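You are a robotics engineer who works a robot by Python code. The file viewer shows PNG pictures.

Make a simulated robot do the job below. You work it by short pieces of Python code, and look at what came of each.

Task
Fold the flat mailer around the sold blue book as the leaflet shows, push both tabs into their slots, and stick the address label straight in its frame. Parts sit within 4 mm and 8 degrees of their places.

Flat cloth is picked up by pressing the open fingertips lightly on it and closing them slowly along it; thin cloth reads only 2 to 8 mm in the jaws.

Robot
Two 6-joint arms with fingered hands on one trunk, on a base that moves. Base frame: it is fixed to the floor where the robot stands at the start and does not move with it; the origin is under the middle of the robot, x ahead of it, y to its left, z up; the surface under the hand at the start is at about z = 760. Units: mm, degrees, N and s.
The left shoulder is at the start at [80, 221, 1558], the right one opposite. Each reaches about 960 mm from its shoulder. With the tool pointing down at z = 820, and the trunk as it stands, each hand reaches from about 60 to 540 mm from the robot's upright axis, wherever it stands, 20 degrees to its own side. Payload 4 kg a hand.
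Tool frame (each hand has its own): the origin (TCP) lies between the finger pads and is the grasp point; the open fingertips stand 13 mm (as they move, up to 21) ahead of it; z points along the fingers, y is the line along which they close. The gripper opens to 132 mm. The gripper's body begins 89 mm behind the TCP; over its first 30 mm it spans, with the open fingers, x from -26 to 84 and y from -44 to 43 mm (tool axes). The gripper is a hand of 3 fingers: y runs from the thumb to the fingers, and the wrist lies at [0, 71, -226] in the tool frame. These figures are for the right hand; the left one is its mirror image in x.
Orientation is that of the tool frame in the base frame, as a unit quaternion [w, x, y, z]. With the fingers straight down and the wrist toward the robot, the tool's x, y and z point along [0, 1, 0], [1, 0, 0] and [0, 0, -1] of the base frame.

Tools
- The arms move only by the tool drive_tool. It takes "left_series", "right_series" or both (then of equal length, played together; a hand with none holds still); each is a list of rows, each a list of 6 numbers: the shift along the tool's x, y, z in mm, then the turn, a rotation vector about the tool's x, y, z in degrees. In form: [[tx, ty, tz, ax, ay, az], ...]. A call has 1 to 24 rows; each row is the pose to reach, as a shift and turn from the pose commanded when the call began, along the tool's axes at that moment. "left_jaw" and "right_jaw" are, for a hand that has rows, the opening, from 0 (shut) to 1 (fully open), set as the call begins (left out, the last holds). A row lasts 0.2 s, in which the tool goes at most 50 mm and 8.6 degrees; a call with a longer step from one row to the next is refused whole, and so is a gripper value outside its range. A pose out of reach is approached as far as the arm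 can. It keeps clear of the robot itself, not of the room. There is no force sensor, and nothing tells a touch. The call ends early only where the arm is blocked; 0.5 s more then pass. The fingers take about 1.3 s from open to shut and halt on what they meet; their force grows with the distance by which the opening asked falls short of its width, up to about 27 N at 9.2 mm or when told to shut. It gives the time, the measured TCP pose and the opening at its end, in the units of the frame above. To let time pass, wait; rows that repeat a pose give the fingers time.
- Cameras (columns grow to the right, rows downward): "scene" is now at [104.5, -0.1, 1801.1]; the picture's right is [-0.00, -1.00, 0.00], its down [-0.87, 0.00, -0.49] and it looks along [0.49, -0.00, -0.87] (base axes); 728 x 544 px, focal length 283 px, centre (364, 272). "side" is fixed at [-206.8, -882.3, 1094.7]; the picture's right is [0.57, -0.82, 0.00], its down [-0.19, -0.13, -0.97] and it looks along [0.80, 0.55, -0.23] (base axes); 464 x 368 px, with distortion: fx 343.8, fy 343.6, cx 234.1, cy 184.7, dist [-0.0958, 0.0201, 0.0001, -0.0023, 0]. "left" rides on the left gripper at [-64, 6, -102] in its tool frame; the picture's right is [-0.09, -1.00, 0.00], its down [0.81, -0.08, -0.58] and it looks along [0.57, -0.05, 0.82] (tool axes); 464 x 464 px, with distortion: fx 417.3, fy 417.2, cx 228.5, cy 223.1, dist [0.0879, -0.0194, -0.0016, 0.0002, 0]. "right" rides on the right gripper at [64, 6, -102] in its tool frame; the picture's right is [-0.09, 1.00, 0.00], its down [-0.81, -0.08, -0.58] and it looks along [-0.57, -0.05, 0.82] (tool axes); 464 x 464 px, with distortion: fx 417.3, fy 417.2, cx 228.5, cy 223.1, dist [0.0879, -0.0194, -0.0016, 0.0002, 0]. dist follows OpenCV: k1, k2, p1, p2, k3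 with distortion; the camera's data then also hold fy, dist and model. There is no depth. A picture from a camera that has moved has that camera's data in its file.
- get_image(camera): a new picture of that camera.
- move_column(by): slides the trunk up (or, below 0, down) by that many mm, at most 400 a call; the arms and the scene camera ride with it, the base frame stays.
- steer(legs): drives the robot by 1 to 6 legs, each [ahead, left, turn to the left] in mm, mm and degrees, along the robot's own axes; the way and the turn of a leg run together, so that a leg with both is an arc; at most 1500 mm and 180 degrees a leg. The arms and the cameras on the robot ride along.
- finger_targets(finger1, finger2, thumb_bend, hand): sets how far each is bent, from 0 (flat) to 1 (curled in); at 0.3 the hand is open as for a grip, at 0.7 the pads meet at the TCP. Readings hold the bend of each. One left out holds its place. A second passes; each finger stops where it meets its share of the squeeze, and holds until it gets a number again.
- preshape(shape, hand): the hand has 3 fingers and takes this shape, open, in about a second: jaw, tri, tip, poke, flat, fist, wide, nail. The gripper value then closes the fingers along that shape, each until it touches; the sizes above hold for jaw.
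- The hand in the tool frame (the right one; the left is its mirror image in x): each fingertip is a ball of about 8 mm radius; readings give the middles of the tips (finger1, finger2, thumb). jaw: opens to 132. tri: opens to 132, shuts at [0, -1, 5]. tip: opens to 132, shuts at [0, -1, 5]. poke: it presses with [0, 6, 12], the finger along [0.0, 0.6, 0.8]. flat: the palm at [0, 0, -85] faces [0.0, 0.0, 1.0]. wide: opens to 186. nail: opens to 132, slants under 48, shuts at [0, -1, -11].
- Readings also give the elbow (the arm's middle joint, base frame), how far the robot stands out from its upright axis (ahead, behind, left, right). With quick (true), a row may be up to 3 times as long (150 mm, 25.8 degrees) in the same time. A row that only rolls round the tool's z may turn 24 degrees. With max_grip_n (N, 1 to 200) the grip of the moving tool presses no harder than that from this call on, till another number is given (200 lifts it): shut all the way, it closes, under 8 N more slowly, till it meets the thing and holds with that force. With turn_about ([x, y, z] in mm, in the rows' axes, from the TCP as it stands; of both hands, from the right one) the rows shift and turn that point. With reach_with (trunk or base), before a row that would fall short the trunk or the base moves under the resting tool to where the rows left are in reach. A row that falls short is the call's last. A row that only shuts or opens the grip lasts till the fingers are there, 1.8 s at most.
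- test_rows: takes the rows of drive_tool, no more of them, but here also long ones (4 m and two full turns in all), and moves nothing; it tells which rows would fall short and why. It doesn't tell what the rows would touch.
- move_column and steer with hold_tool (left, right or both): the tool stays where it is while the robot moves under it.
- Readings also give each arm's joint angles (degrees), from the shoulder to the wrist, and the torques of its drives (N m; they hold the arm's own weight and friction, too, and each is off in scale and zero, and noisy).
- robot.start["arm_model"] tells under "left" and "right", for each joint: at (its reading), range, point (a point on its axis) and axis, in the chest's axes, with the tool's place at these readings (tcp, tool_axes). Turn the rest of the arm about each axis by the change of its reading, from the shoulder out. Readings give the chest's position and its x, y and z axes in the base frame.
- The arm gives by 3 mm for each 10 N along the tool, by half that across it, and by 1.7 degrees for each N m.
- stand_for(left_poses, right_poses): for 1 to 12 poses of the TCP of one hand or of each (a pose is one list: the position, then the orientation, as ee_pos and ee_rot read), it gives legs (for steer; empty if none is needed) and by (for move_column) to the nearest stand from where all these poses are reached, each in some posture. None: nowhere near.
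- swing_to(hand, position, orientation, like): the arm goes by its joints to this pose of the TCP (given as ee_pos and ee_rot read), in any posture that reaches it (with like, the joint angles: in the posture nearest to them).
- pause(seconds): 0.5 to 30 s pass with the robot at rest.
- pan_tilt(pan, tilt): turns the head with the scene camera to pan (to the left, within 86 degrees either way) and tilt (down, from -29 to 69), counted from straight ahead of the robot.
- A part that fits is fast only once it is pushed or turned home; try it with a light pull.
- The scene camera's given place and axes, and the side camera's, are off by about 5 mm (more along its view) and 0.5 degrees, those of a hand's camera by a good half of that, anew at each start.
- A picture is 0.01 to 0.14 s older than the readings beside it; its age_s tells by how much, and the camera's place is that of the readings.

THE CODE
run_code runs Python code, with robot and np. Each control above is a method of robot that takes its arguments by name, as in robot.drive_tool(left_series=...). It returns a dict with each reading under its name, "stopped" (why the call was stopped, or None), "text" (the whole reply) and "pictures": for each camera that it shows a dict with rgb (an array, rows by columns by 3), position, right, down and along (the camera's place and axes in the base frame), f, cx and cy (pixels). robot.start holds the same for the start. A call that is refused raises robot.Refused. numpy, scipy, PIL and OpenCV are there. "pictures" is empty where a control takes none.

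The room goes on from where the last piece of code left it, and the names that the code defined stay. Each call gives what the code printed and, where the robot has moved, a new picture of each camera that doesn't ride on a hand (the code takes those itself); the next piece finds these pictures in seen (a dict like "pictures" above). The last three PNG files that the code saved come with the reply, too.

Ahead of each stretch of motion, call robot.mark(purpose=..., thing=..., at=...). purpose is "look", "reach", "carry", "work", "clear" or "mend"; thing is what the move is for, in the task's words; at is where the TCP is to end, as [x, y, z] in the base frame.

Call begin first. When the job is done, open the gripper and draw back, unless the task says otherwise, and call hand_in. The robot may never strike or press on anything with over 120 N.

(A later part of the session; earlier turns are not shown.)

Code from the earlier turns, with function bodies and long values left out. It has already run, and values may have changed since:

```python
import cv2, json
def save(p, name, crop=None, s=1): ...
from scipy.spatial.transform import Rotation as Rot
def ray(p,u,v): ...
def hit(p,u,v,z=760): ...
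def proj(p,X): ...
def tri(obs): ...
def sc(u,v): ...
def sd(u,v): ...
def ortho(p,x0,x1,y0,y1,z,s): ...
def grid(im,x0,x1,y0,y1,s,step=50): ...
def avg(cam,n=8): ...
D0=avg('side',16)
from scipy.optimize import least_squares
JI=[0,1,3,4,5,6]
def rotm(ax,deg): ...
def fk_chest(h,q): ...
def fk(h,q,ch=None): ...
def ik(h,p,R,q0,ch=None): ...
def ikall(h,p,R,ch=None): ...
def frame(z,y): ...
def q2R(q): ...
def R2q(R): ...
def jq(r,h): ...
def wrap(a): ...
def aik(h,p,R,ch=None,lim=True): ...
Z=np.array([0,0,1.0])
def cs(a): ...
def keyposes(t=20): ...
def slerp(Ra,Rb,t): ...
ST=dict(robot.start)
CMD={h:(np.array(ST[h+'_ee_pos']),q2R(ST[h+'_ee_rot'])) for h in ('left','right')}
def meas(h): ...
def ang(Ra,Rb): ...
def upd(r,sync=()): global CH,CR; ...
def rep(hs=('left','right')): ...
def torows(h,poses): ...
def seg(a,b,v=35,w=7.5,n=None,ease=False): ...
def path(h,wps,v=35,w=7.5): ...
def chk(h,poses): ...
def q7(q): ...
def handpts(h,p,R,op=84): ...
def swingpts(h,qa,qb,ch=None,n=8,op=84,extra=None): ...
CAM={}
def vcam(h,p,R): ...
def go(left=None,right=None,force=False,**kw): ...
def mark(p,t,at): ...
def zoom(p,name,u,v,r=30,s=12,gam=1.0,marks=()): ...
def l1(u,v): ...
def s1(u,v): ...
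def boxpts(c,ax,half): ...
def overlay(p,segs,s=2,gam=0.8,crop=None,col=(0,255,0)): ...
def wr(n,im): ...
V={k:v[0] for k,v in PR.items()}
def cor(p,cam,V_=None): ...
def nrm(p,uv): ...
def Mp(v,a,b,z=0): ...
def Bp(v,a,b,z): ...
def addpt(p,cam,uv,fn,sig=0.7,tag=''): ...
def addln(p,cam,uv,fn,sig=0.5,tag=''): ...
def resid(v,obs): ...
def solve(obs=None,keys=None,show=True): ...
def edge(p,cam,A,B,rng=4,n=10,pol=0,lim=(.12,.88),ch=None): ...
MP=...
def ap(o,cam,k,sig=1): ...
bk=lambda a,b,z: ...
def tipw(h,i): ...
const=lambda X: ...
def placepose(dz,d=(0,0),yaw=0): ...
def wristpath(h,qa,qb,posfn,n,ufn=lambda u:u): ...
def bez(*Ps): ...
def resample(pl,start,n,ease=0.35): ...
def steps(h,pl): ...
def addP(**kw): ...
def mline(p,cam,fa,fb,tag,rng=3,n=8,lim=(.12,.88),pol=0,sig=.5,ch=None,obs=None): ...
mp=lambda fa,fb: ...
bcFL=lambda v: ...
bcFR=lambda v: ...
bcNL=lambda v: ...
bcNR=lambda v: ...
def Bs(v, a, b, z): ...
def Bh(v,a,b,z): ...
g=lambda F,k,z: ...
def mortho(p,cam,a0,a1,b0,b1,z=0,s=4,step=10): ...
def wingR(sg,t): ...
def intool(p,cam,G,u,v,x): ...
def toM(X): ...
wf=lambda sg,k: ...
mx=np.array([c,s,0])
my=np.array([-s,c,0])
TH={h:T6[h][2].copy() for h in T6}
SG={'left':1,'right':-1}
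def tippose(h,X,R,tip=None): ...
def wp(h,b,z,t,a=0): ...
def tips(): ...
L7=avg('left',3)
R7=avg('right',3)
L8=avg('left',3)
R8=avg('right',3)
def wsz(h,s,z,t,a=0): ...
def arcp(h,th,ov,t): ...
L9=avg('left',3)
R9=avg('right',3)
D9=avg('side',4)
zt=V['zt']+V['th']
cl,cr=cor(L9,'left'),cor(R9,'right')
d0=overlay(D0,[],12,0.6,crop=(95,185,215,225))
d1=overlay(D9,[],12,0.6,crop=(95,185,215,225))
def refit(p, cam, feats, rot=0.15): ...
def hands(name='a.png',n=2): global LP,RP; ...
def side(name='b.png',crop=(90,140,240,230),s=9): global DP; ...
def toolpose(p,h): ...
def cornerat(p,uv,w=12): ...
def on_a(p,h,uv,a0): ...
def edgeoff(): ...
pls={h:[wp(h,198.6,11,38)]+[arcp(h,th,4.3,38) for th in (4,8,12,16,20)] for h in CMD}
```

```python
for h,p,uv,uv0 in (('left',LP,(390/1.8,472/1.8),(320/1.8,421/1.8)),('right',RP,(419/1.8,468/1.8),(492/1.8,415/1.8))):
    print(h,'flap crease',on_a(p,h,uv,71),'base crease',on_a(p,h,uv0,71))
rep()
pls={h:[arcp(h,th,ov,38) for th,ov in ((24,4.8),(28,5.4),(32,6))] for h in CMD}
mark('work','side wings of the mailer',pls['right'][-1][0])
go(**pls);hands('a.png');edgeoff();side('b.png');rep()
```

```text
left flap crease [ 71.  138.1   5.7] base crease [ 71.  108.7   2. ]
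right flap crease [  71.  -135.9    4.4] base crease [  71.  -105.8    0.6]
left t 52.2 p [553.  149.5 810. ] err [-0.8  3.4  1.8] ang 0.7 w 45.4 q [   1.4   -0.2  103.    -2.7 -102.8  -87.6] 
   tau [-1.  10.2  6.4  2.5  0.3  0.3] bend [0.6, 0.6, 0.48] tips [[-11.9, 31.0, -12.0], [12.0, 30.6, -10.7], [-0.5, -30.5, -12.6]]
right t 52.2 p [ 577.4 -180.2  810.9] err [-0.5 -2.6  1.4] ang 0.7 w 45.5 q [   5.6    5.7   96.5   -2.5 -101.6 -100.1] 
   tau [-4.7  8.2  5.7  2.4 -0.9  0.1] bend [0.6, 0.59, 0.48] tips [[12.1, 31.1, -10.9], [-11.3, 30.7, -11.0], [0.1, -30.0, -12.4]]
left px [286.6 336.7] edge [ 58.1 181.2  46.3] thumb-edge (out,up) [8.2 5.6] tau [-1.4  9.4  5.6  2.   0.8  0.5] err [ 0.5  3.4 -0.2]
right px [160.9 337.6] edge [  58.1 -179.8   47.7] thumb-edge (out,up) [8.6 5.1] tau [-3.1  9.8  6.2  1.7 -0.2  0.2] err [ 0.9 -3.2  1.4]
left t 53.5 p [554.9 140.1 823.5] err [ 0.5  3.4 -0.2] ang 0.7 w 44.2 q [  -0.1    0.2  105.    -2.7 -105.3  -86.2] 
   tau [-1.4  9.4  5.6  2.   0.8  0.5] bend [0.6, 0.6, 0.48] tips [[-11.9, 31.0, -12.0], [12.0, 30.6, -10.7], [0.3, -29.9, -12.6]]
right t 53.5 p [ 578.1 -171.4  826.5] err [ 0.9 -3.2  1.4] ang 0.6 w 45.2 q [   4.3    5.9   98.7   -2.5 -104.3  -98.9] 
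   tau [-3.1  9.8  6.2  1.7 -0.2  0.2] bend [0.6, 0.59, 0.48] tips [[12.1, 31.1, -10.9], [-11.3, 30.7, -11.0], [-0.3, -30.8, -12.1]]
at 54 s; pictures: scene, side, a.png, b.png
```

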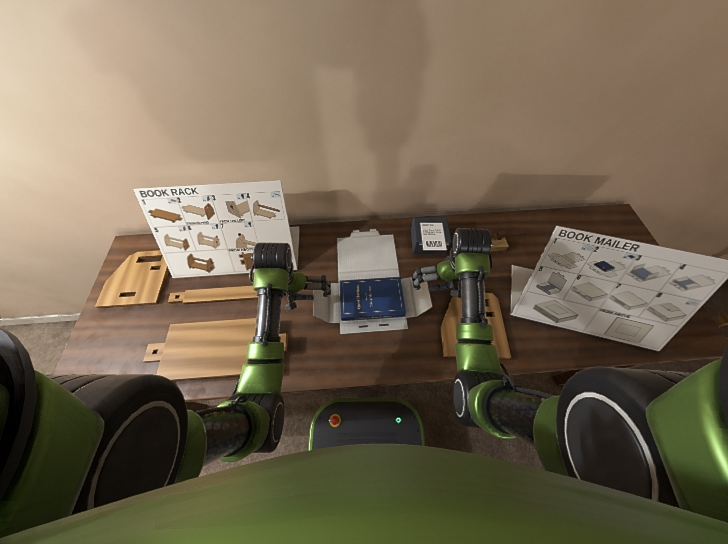

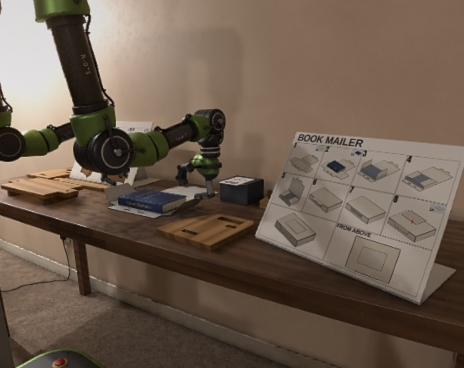

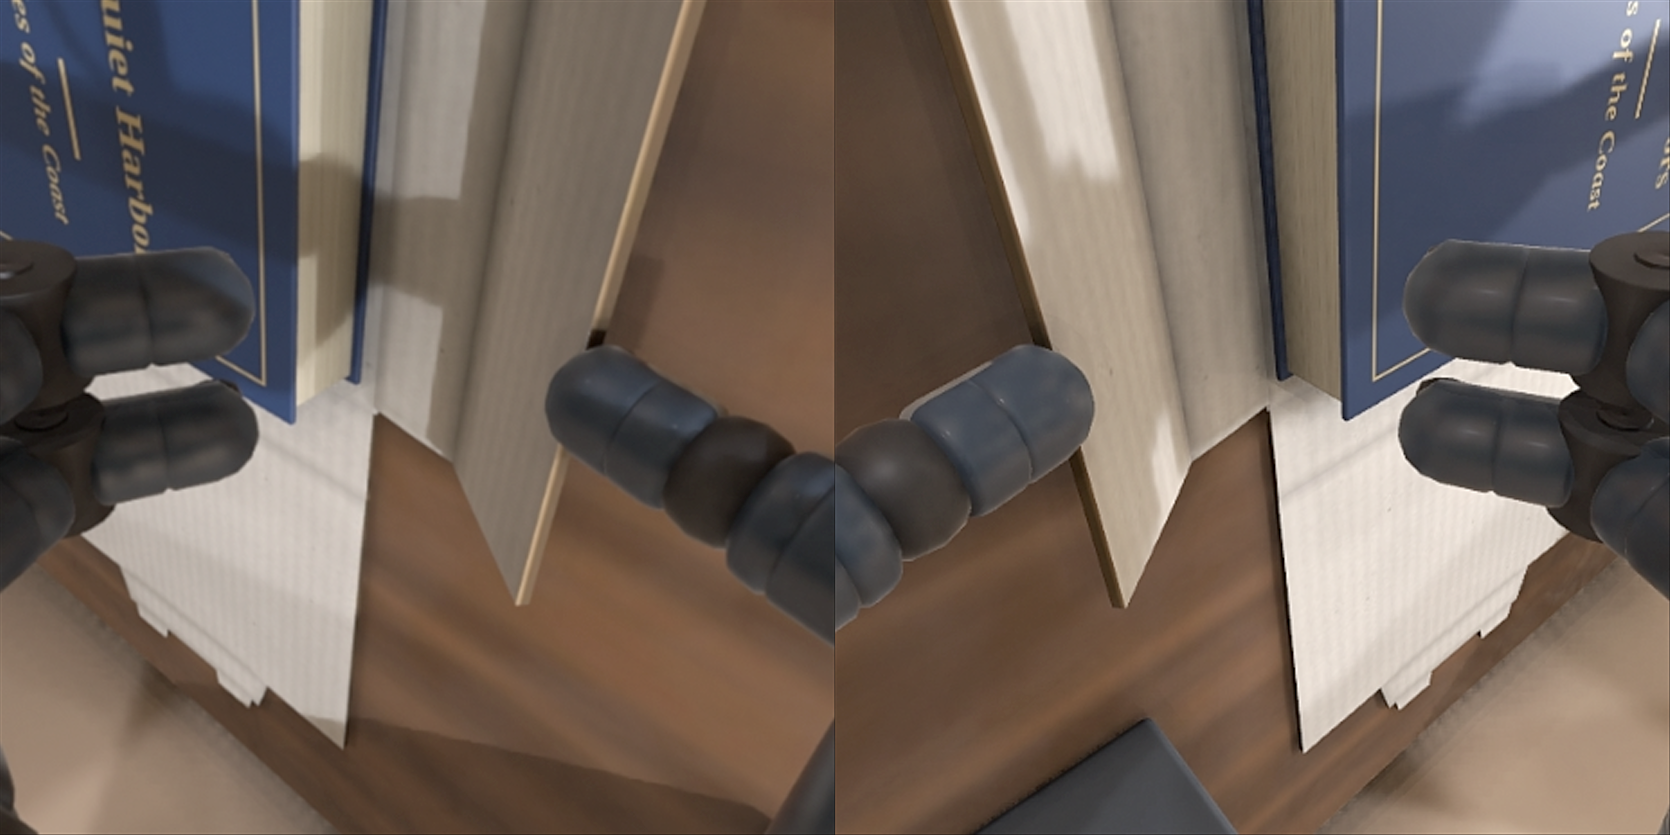

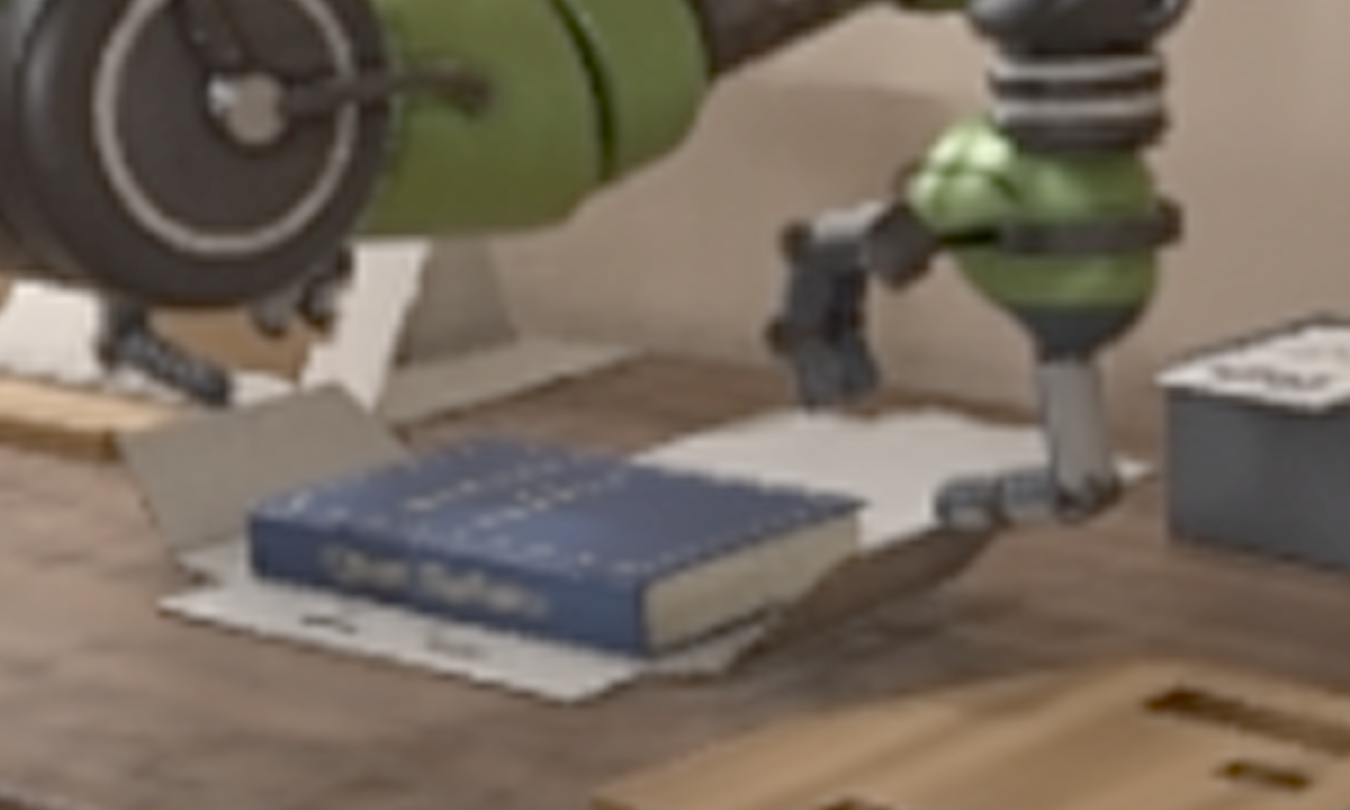

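```python
pls={h:[arcp(h,th,6.2,38) for th in (36,41,47,53,59,65)] for h in CMD}
mark('work','side wings of the mailer',pls['right'][-1][0])
go(**pls);hands('a.png');edgeoff();side('b.png');rep()
```

```text
left px [278. 335.] edge [ 58.1 138.3  79.4] thumb-edge (out,up) [11.6  4.7] tau [ 1.6 10.   6.9  0.5  0.   0.4] err [-0.4  2.   1.3]
right px [173.6 326.2] edge [  58.1 -135.1   74.8] thumb-edge (out,up) [15.6  8. ] tau [-0.2 11.6  7.6  0.2 -0.2  0.2] err [-0.7 -0.2 -0.3]
left t 55.4 p [556.7 102.1 857.2] err [-0.4  2.   1.3] ang 0.1 w 45.3 q [  -5.6    1.7  108.9   -2.2 -110.6  -80.9] 
   tau [ 1.6 10.   6.9  0.5  0.   0.4] bend [0.6, 0.6, 0.48] tips [[-11.9, 31.0, -12.0], [12.0, 30.6, -10.7], [-0.1, -31.8, -12.1]]
right t 55.4 p [ 573.8 -131.8  857. ] err [-0.7 -0.2 -0.3] ang 0.2 w 46.9 q [  -0.7    6.   103.7   -2.  -109.6  -94. ] 
   tau [-0.2 11.6  7.6  0.2 -0.2  0.2] bend [0.6, 0.59, 0.48] tips [[12.1, 31.1, -10.9], [-11.3, 30.7, -11.0], [-0.2, -32.3, -11.7]]
at 55 s; pictures: scene, side, a.png, b.png
```

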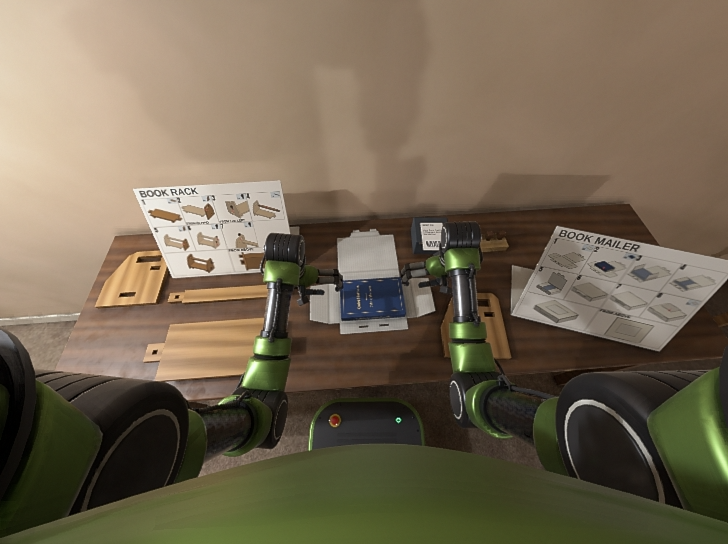

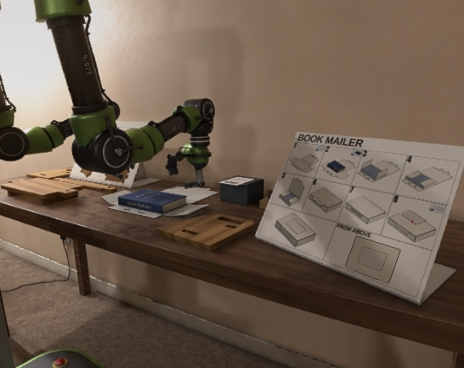

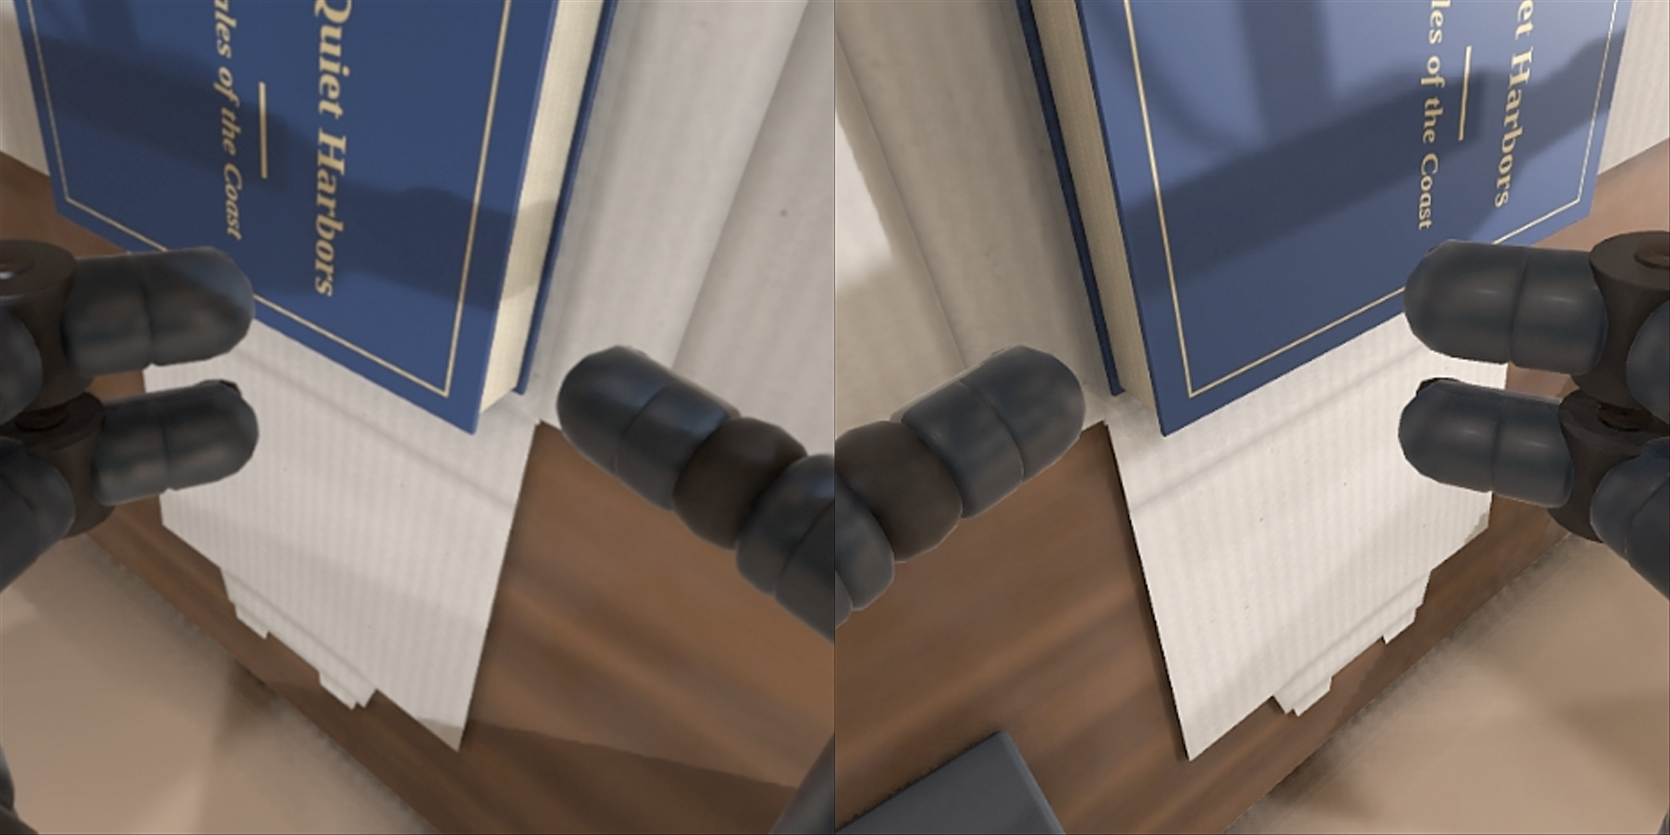

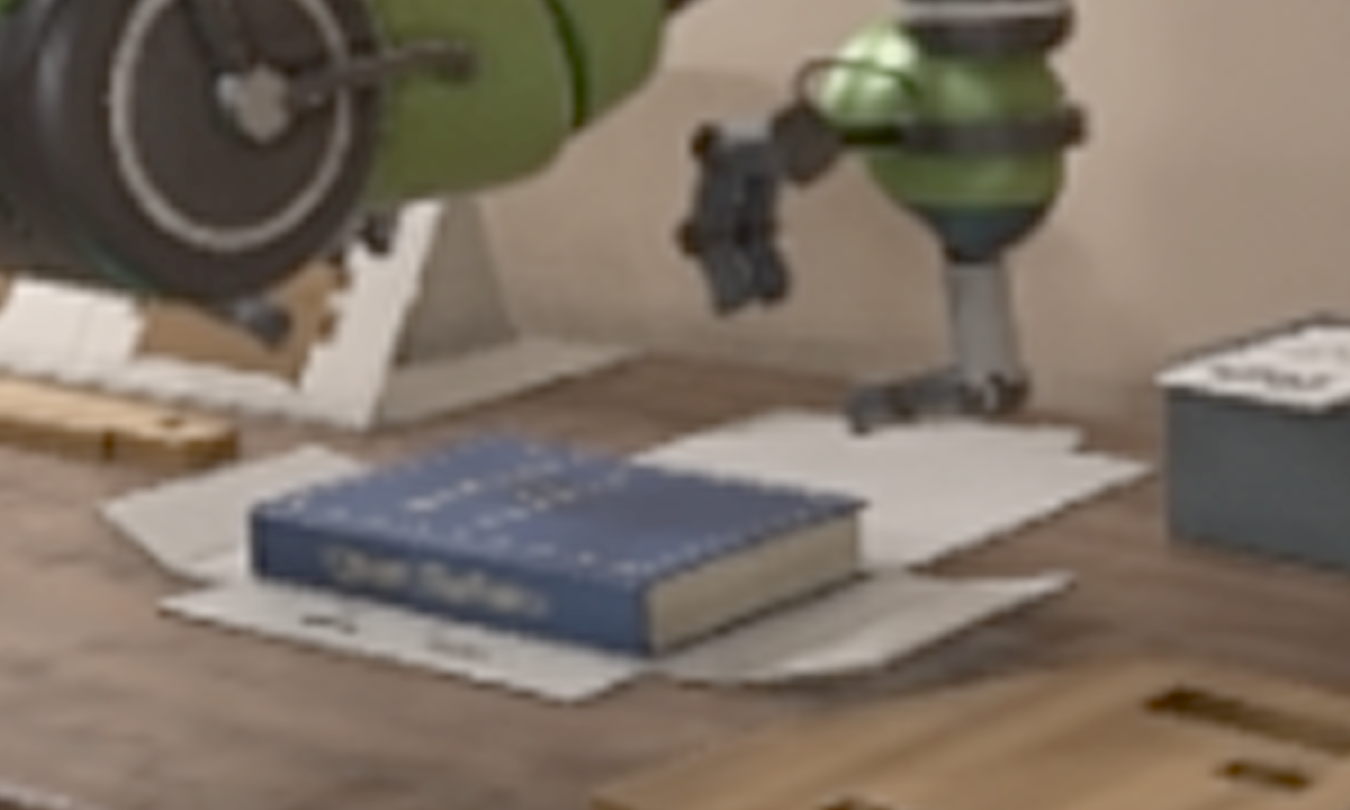

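```python
for nm,uv,a0 in (('Ln',(102,510),-58.1),('Lf',(315,447),58.1),('Rf',(1073,573),58.1),('Rn',(885,665),-58.1),('frontR',(572,700),-106.4),('frontL',(160,603),-106.4),('lidR',(1150,467),258)):
    print(nm,on_a(DP,'side',(90+uv[0]/9,140+uv[1]/9),a0))
SP=avg('scene',4);wr('a.png',overlay(SP,[],8,crop=(295,260,450,345)))
```

```text
Ln [-58.1 191.4  13.1]
Lf [ 58.1 195.4  13.6]
Rf [  58.1 -197.3   15.9]
Rn [ -58.1 -200.3   13.8]
frontR [-106.4 -104.5   -1. ]
frontL [-106.4  101.2    1. ]
lidR [ 258.  -102.3   -0.6]
at 55 s; pictures: a.png
```

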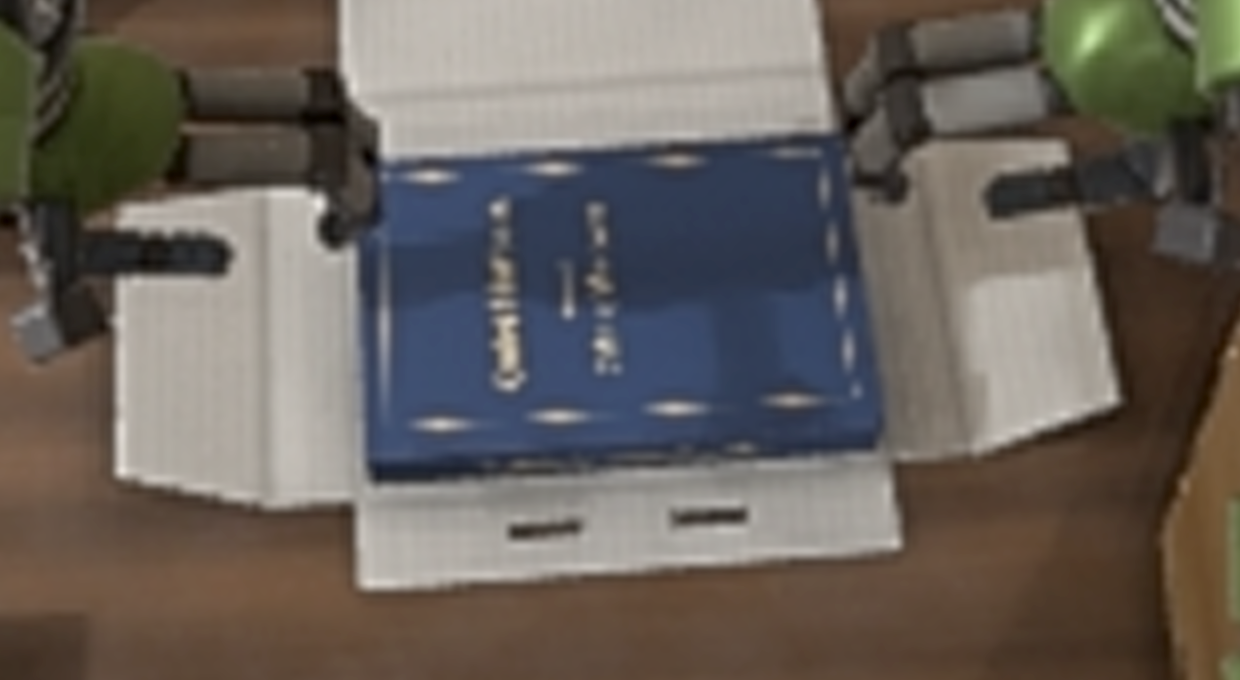

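```python
def cfg(w,al,d,r=10):
    f=w+al;c,s=cs(w);cf,sf=cs(f);return 32.5*c+d*cf+r*sf,32.5*s+d*sf-r*cf
pls={}
for h in CMD:
    a=CMD[h];b=wp(h,210,17,38)
    pls[h]=[(bez(a[0],a[0]+SG[h]*my*55,b[0]+Z*35+SG[h]*my*6,b[0])(u),b[1]) for u in (0.14,0.35,0.58,0.8,1)]+[wp(h,208.5,11,38),wp(h,206,10,38)]
    pls[h]+=[wsz(h,s,z,38) for s,z in ((97.5,8.3),(94.5,13),(91,18),(86,21),(79,22),(72,23))]
mark('work','side wings of the mailer',pls['right'][-1][0])
go(**pls);hands('a.png');side('b.png');rep()
```

```text
left t 58.4 p [553.7 129.6 795.4] err [-1.3  0.4  0.2] ang 0.1 w 46.8 q [  -1.3   -0.4  100.9   -2.1 -100.4  -84.8] 
   tau [1.1 9.1 6.8 0.7 0.2 0.3] bend [0.6, 0.6, 0.48] tips [[-11.9, 31.0, -12.0], [12.0, 30.6, -10.7], [-0.1, -31.8, -12.1]]
right t 58.4 p [ 576.3 -161.2  796.3] err [-0.3 -0.5 -0.2] ang 0.2 w 47.9 q [  3.3   5.   94.7  -1.9 -99.5 -97.7] 
   tau [-0.7 11.   7.5  0.5 -0.3  0.1] bend [0.6, 0.59, 0.48] tips [[12.1, 31.1, -10.9], [-11.3, 30.7, -11.0], [-0.1, -32.1, -10.4]]
at 58 s; pictures: scene, side, a.png, b.png
```

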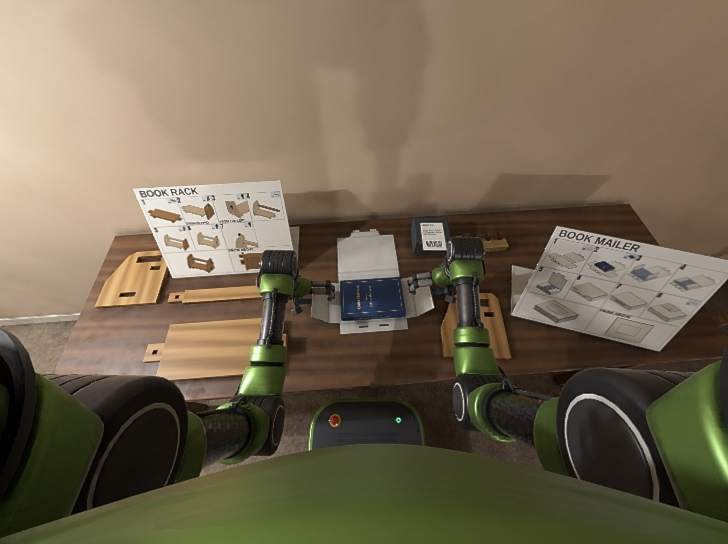

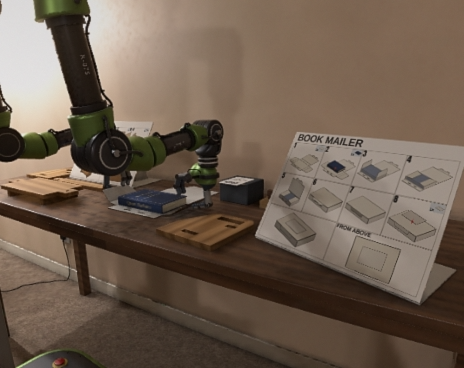

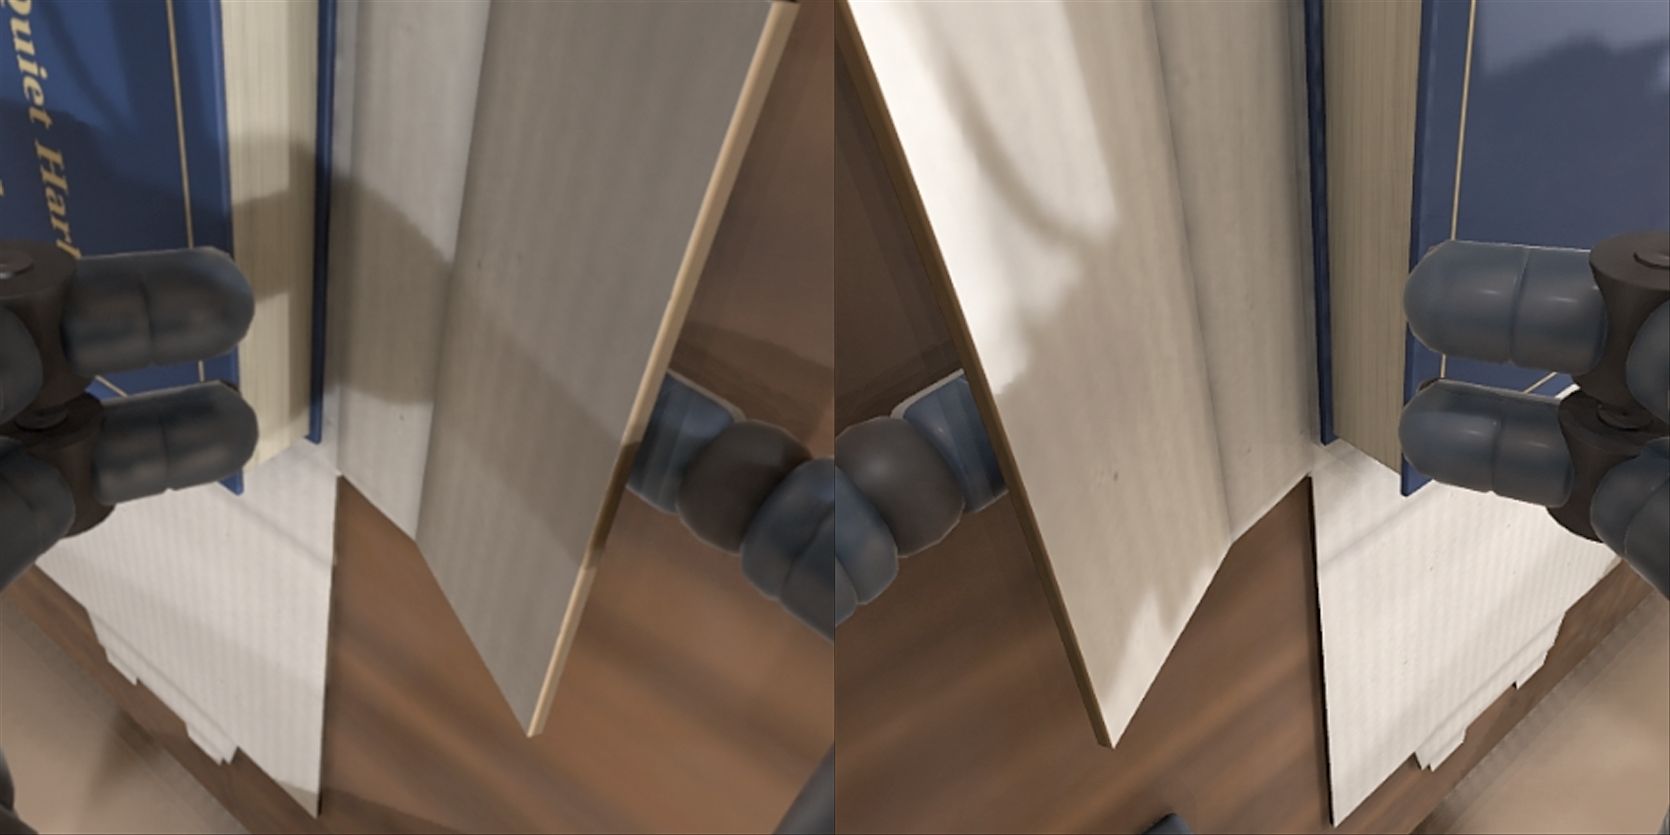

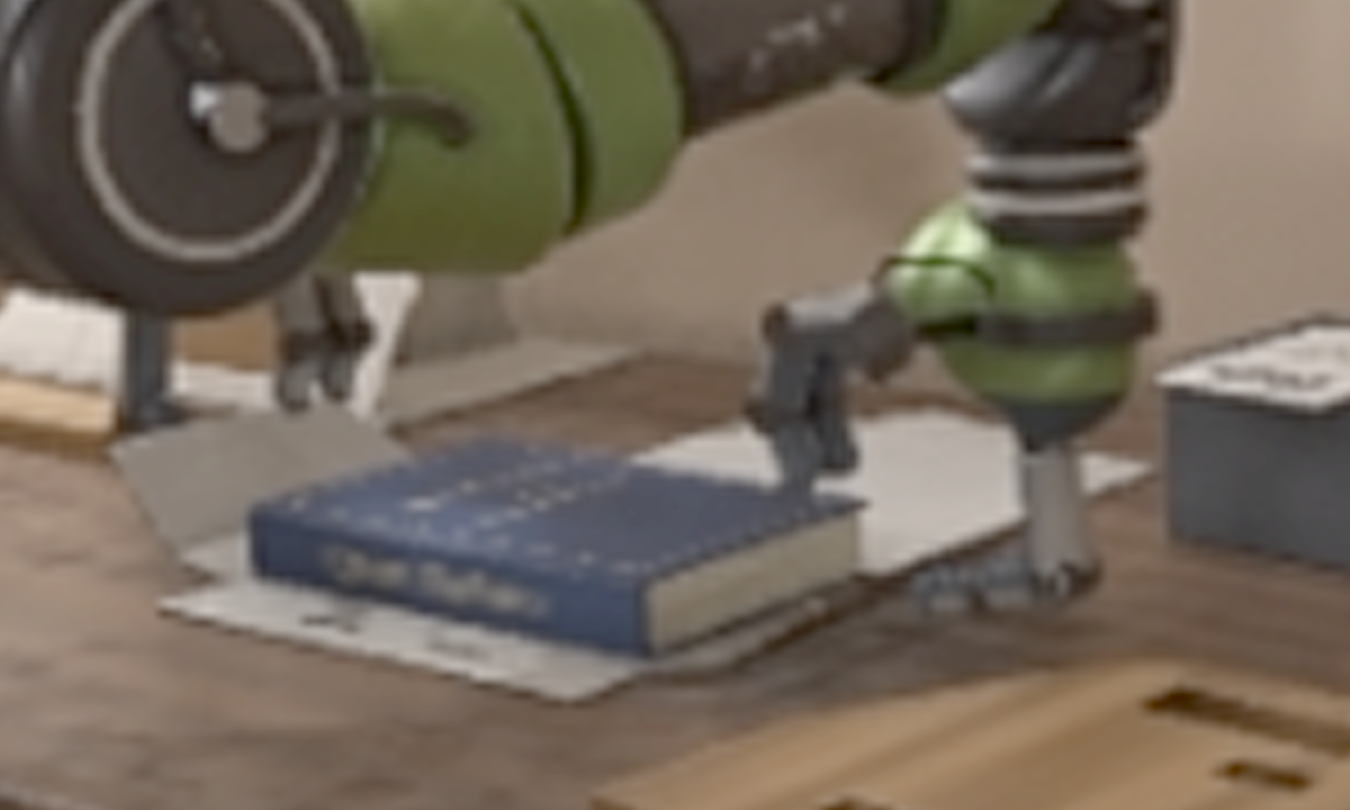

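```python
W_=[(18,26,41),(28,27,39),(40,27,37),(52,27,35),(64,27,33),(76,27,31),(87,27,29),(96,27,28),(102,28,28)]
pls={h:[wsz(h,*cfg(*c_),38) for c_ in W_] for h in CMD}
assert all(chk(h,pls[h]) for h in pls)
mark('work','side wings of the mailer',pls['right'][-1][0])
go(**pls);hands('a.png');side('b.png');rep();tips()
```

```text
left 9 rows; end q [ -14.2    3.1  103.5   -2.  -107.3  -72.2] bad []
right 9 rows; end q [  -9.2    5.2  101.1   -2.1 -106.5  -85.6] bad []
left t 60.8 p [560.   42.3 833.4] err [-1.5  1.9  1.6] ang 0.3 w 47.5 q [ -14.1    3.   103.3   -2.4 -106.9  -72.3] 
   tau [-0.1 11.2  5.9  1.3  0.4  0.3] bend [0.6, 0.6, 0.48] tips [[-11.9, 31.0, -12.0], [12.0, 30.6, -10.7], [0.2, -32.4, -11.4]]
right t 60.8 p [571.  -74.2 832.9] err [ 0.9 -2.3 -0.3] ang 0.3 w 47.6 q [  -9.1    5.6  100.4   -2.2 -106.2  -85.5] 
   tau [-2.1 11.6  6.3  1.   0.3  0.2] bend [0.6, 0.59, 0.48] tips [[12.1, 31.1, -10.9], [-11.3, 30.7, -11.0], [-0.4, -32.4, -12.2]]
left tips in mailer frame (z over board) [[-13.8, 41.9, 98.8], [10.1, 41.5, 97.6], [-1.7, 91.7, 59.6]]
right tips in mailer frame (z over board) [[-11.4, -40.0, 97.6], [12.0, -40.4, 97.3], [0.8, -90.9, 59.6]]
at 61 s; pictures: scene, side, a.png, b.png
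```

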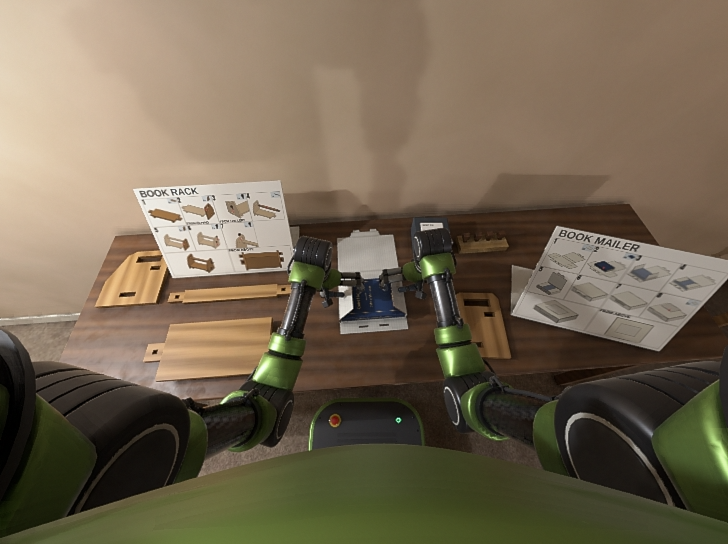

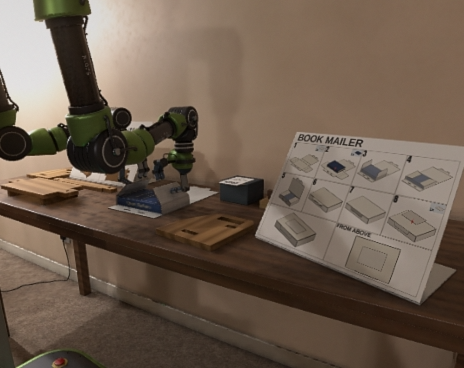

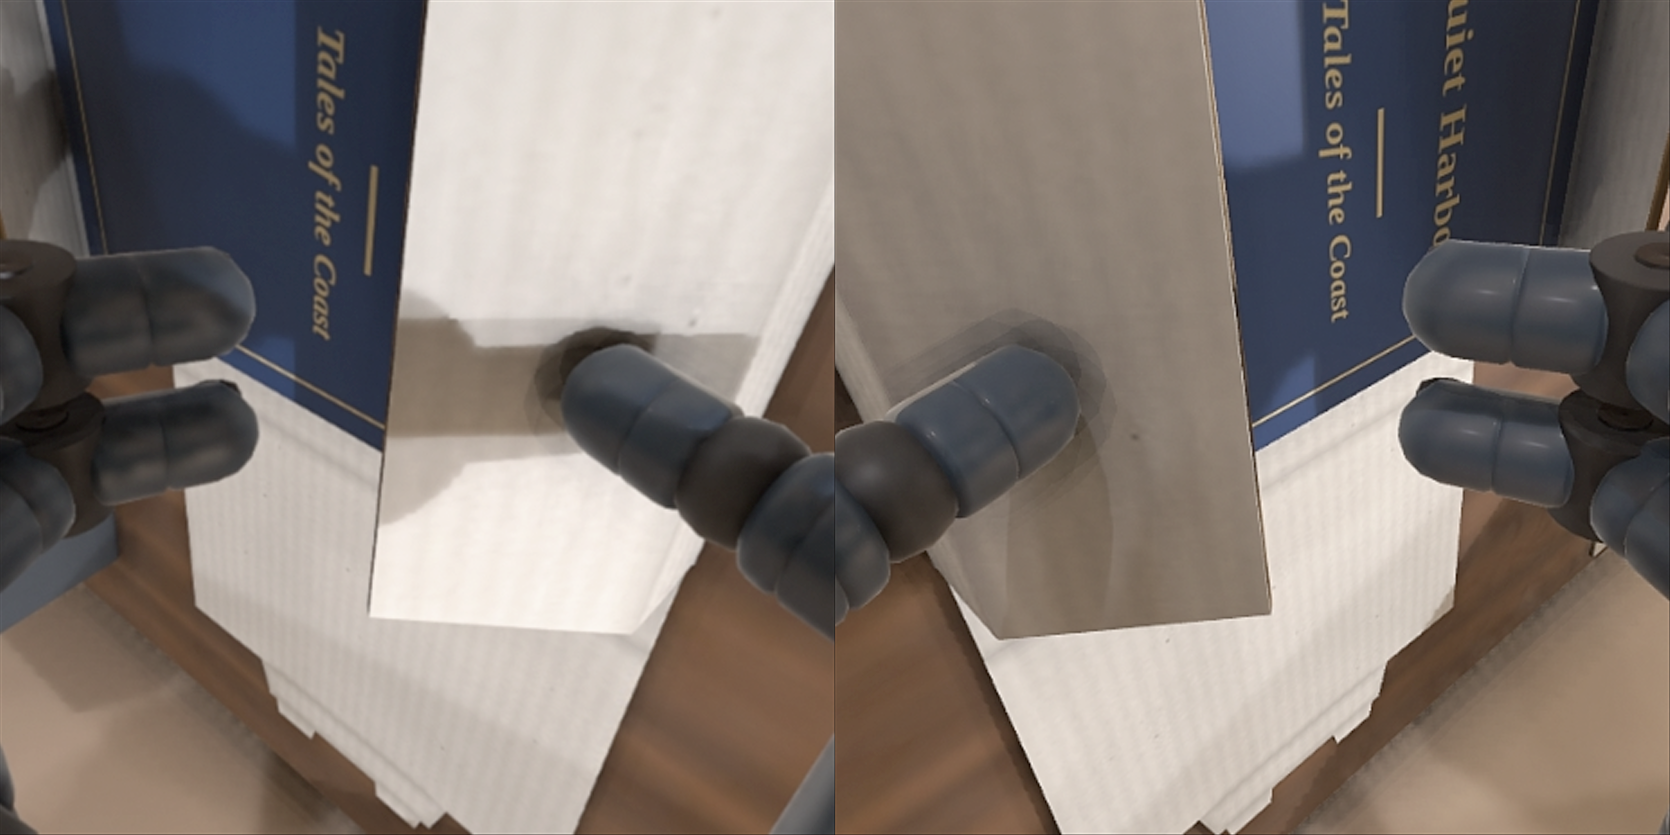

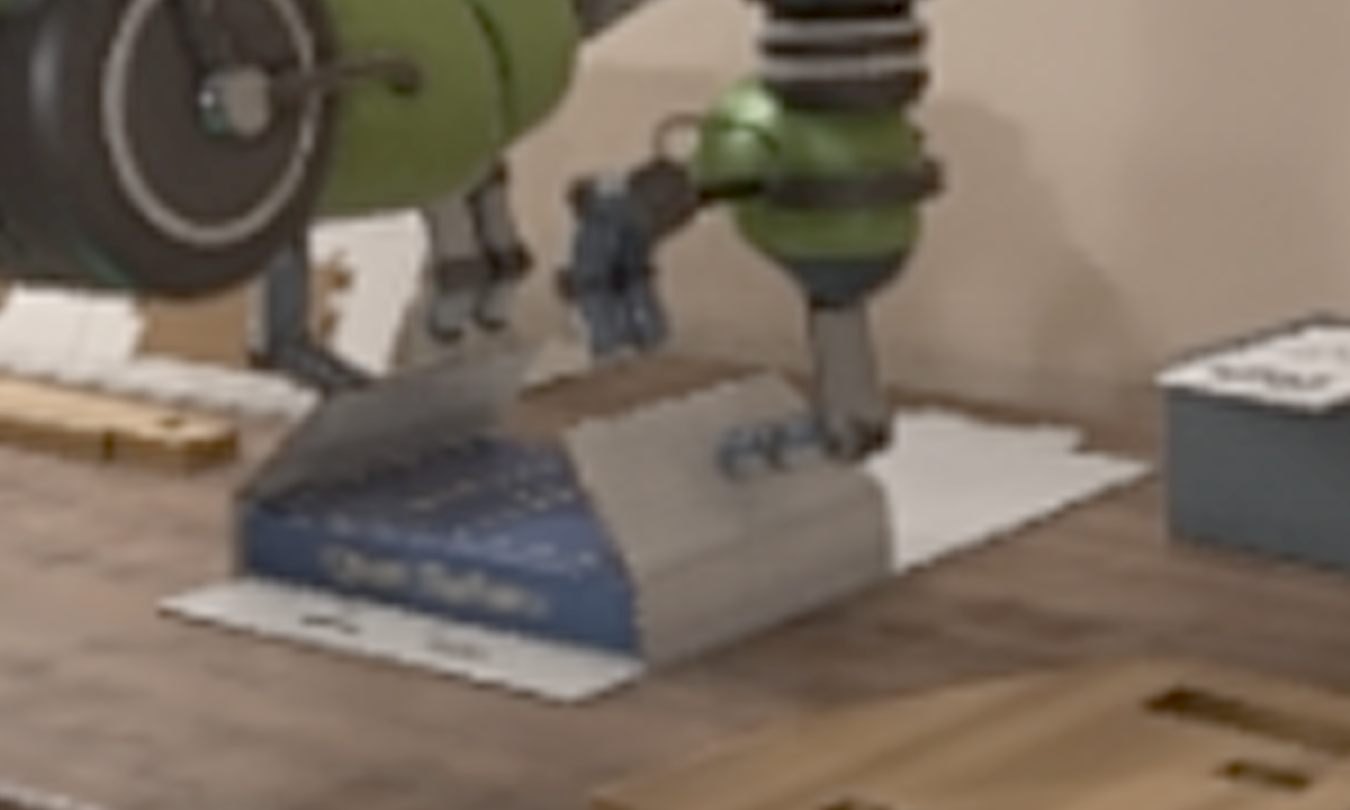

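```python
def wingang(h,p,uv,uv0):
    E=on_a(p,h,np.array(uv)/1.8,58.1);C=on_a(p,h,np.array(uv0)/1.8,71);sg=SG[h]
    print(h,'edge',E,'crease(outer)',C,'flap dir %.1f len %.1f'%(np.degrees(np.arctan2(E[2]-C[2],sg*(E[1]-C[1])))%360,np.hypot(*(E-C)[1:])))
wingang('left',LP,(371,617),(632,633));wingang('right',RP,(435,613),(167,638))
SP=avg('scene',4);wr('a.png',overlay(SP,[],8,crop=(295,260,450,345)))
```

```text
left edge [58.1 60.3 76.3] crease(outer) [ 71.  101.3  31.2] flap dir 132.2 len 60.9
right edge [ 58.1 -60.1  75.8] crease(outer) [  71.  -101.4   32.7] flap dir 133.7 len 59.7
at 61 s; pictures: a.png
```

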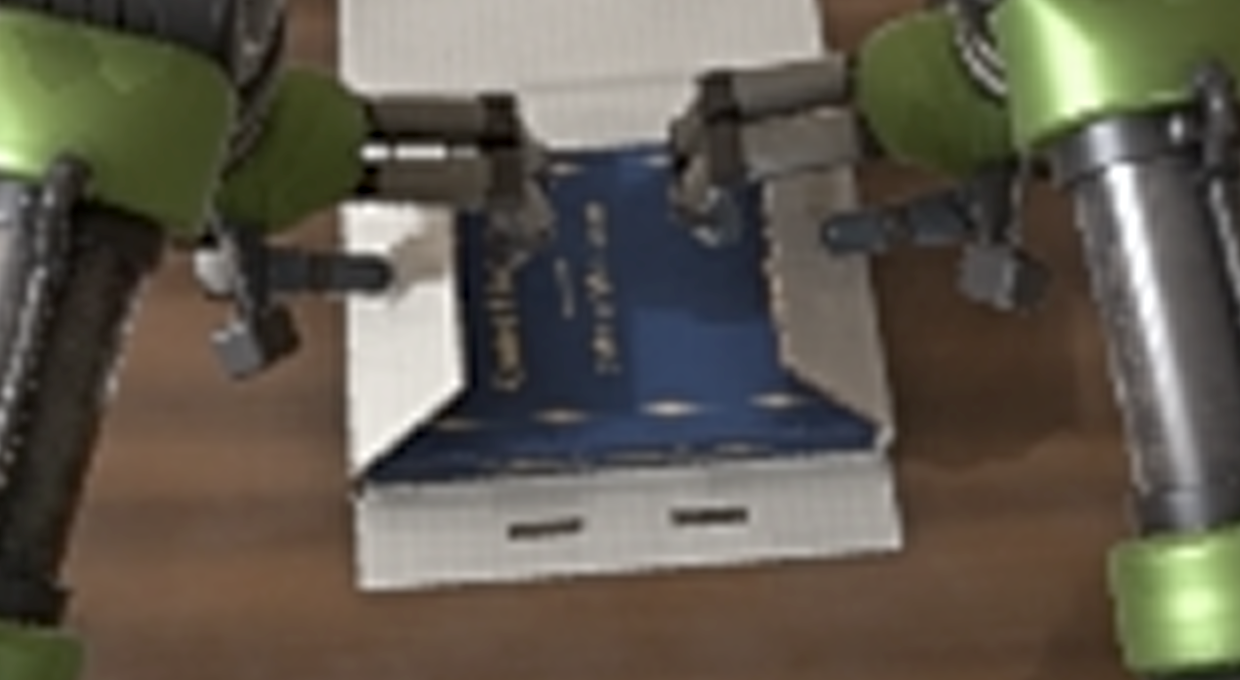

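```python
NO=np.array([0,-1.7,10.8])
def nsz(h,s,z,t,a=0):
    return tippose(h,Mp(V,a,SG[h]*(105.5+s),z),wingR(SG[h],t),TH[h]+NO)
def ncfg(w,f,d):
    c,s=cs(w);cf,sf=cs(f);return 32.5*c+d*cf+1.5*sf,32.5*s-0.5+d*sf-1.5*cf
for h in CMD: print(toM(CMD[h][0]+CMD[h][1]@(TH[h]+NO)),ncfg(102,135,24))
C_=[(100,143,37),(95,153,36),(89,164,35),(83,174,34),(78,181,33)]
pls={h:[nsz(h,*ncfg(w,f,24),t) for w,f,t in C_] for h in CMD}
s_,z_=ncfg(76,181,24)
for h in CMD: pls[h]+=[nsz(h,s_,z_-2.5,33),nsz(h,s_+1,z_-3.5,33)]
assert all(chk(h,pls[h]) for h in pls)
mark('work','side flaps of the mailer',pls['right'][-1][0])
go(**pls);hands('a.png');side('b.png');rep()
for h in CMD: print(toM(meas(h)[0]+meas(h)[1]@(np.array(ST[h+'_fingertips'][2])+NO)))
```

```text
[ 0.  83.1 50.1] (np.float64(-22.667032528274497), np.float64(49.32101994410565))
[ -0.  -83.1  50.1] (np.float64(-22.667032528274497), np.float64(49.32101994410565))
left 7 rows; end q [ -16.1    3.5   99.7   -6.8 -105.7  -71.4] bad []
right 7 rows; end q [ -11.     5.2   97.9   -7.1 -103.9  -84.8] bad []
left t 62.8 p [561.   43.8 811.9] err [-0.1 -2.3  3.9] ang 0.5 w 44.9 q [ -16.4    3.8   99.8   -7.2 -105.8  -71.1] 
   tau [ 3.   7.2  4.8 -0.5  0.   0.4] bend [0.6, 0.6, 0.48] tips [[-11.9, 31.0, -12.0], [12.0, 30.6, -10.7], [0.0, -31.8, -11.8]]
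right t 62.8 p [571.6 -75.9 812.3] err [1.1 1.6 3.1] ang 0.3 w 45.9 q [ -11.4    5.4   97.8   -7.4 -103.8  -84.6] 
   tau [ 0.7  7.9  4.9 -0.6 -0.1  0.2] bend [0.6, 0.59, 0.48] tips [[12.1, 31.1, -10.9], [-11.3, 30.7, -11.0], [0.7, -31.1, -11.8]]
[-0.8 89.3 31.6]
[  0.4 -87.7  32.3]
at 63 s; pictures: scene, side, a.png, b.png
```

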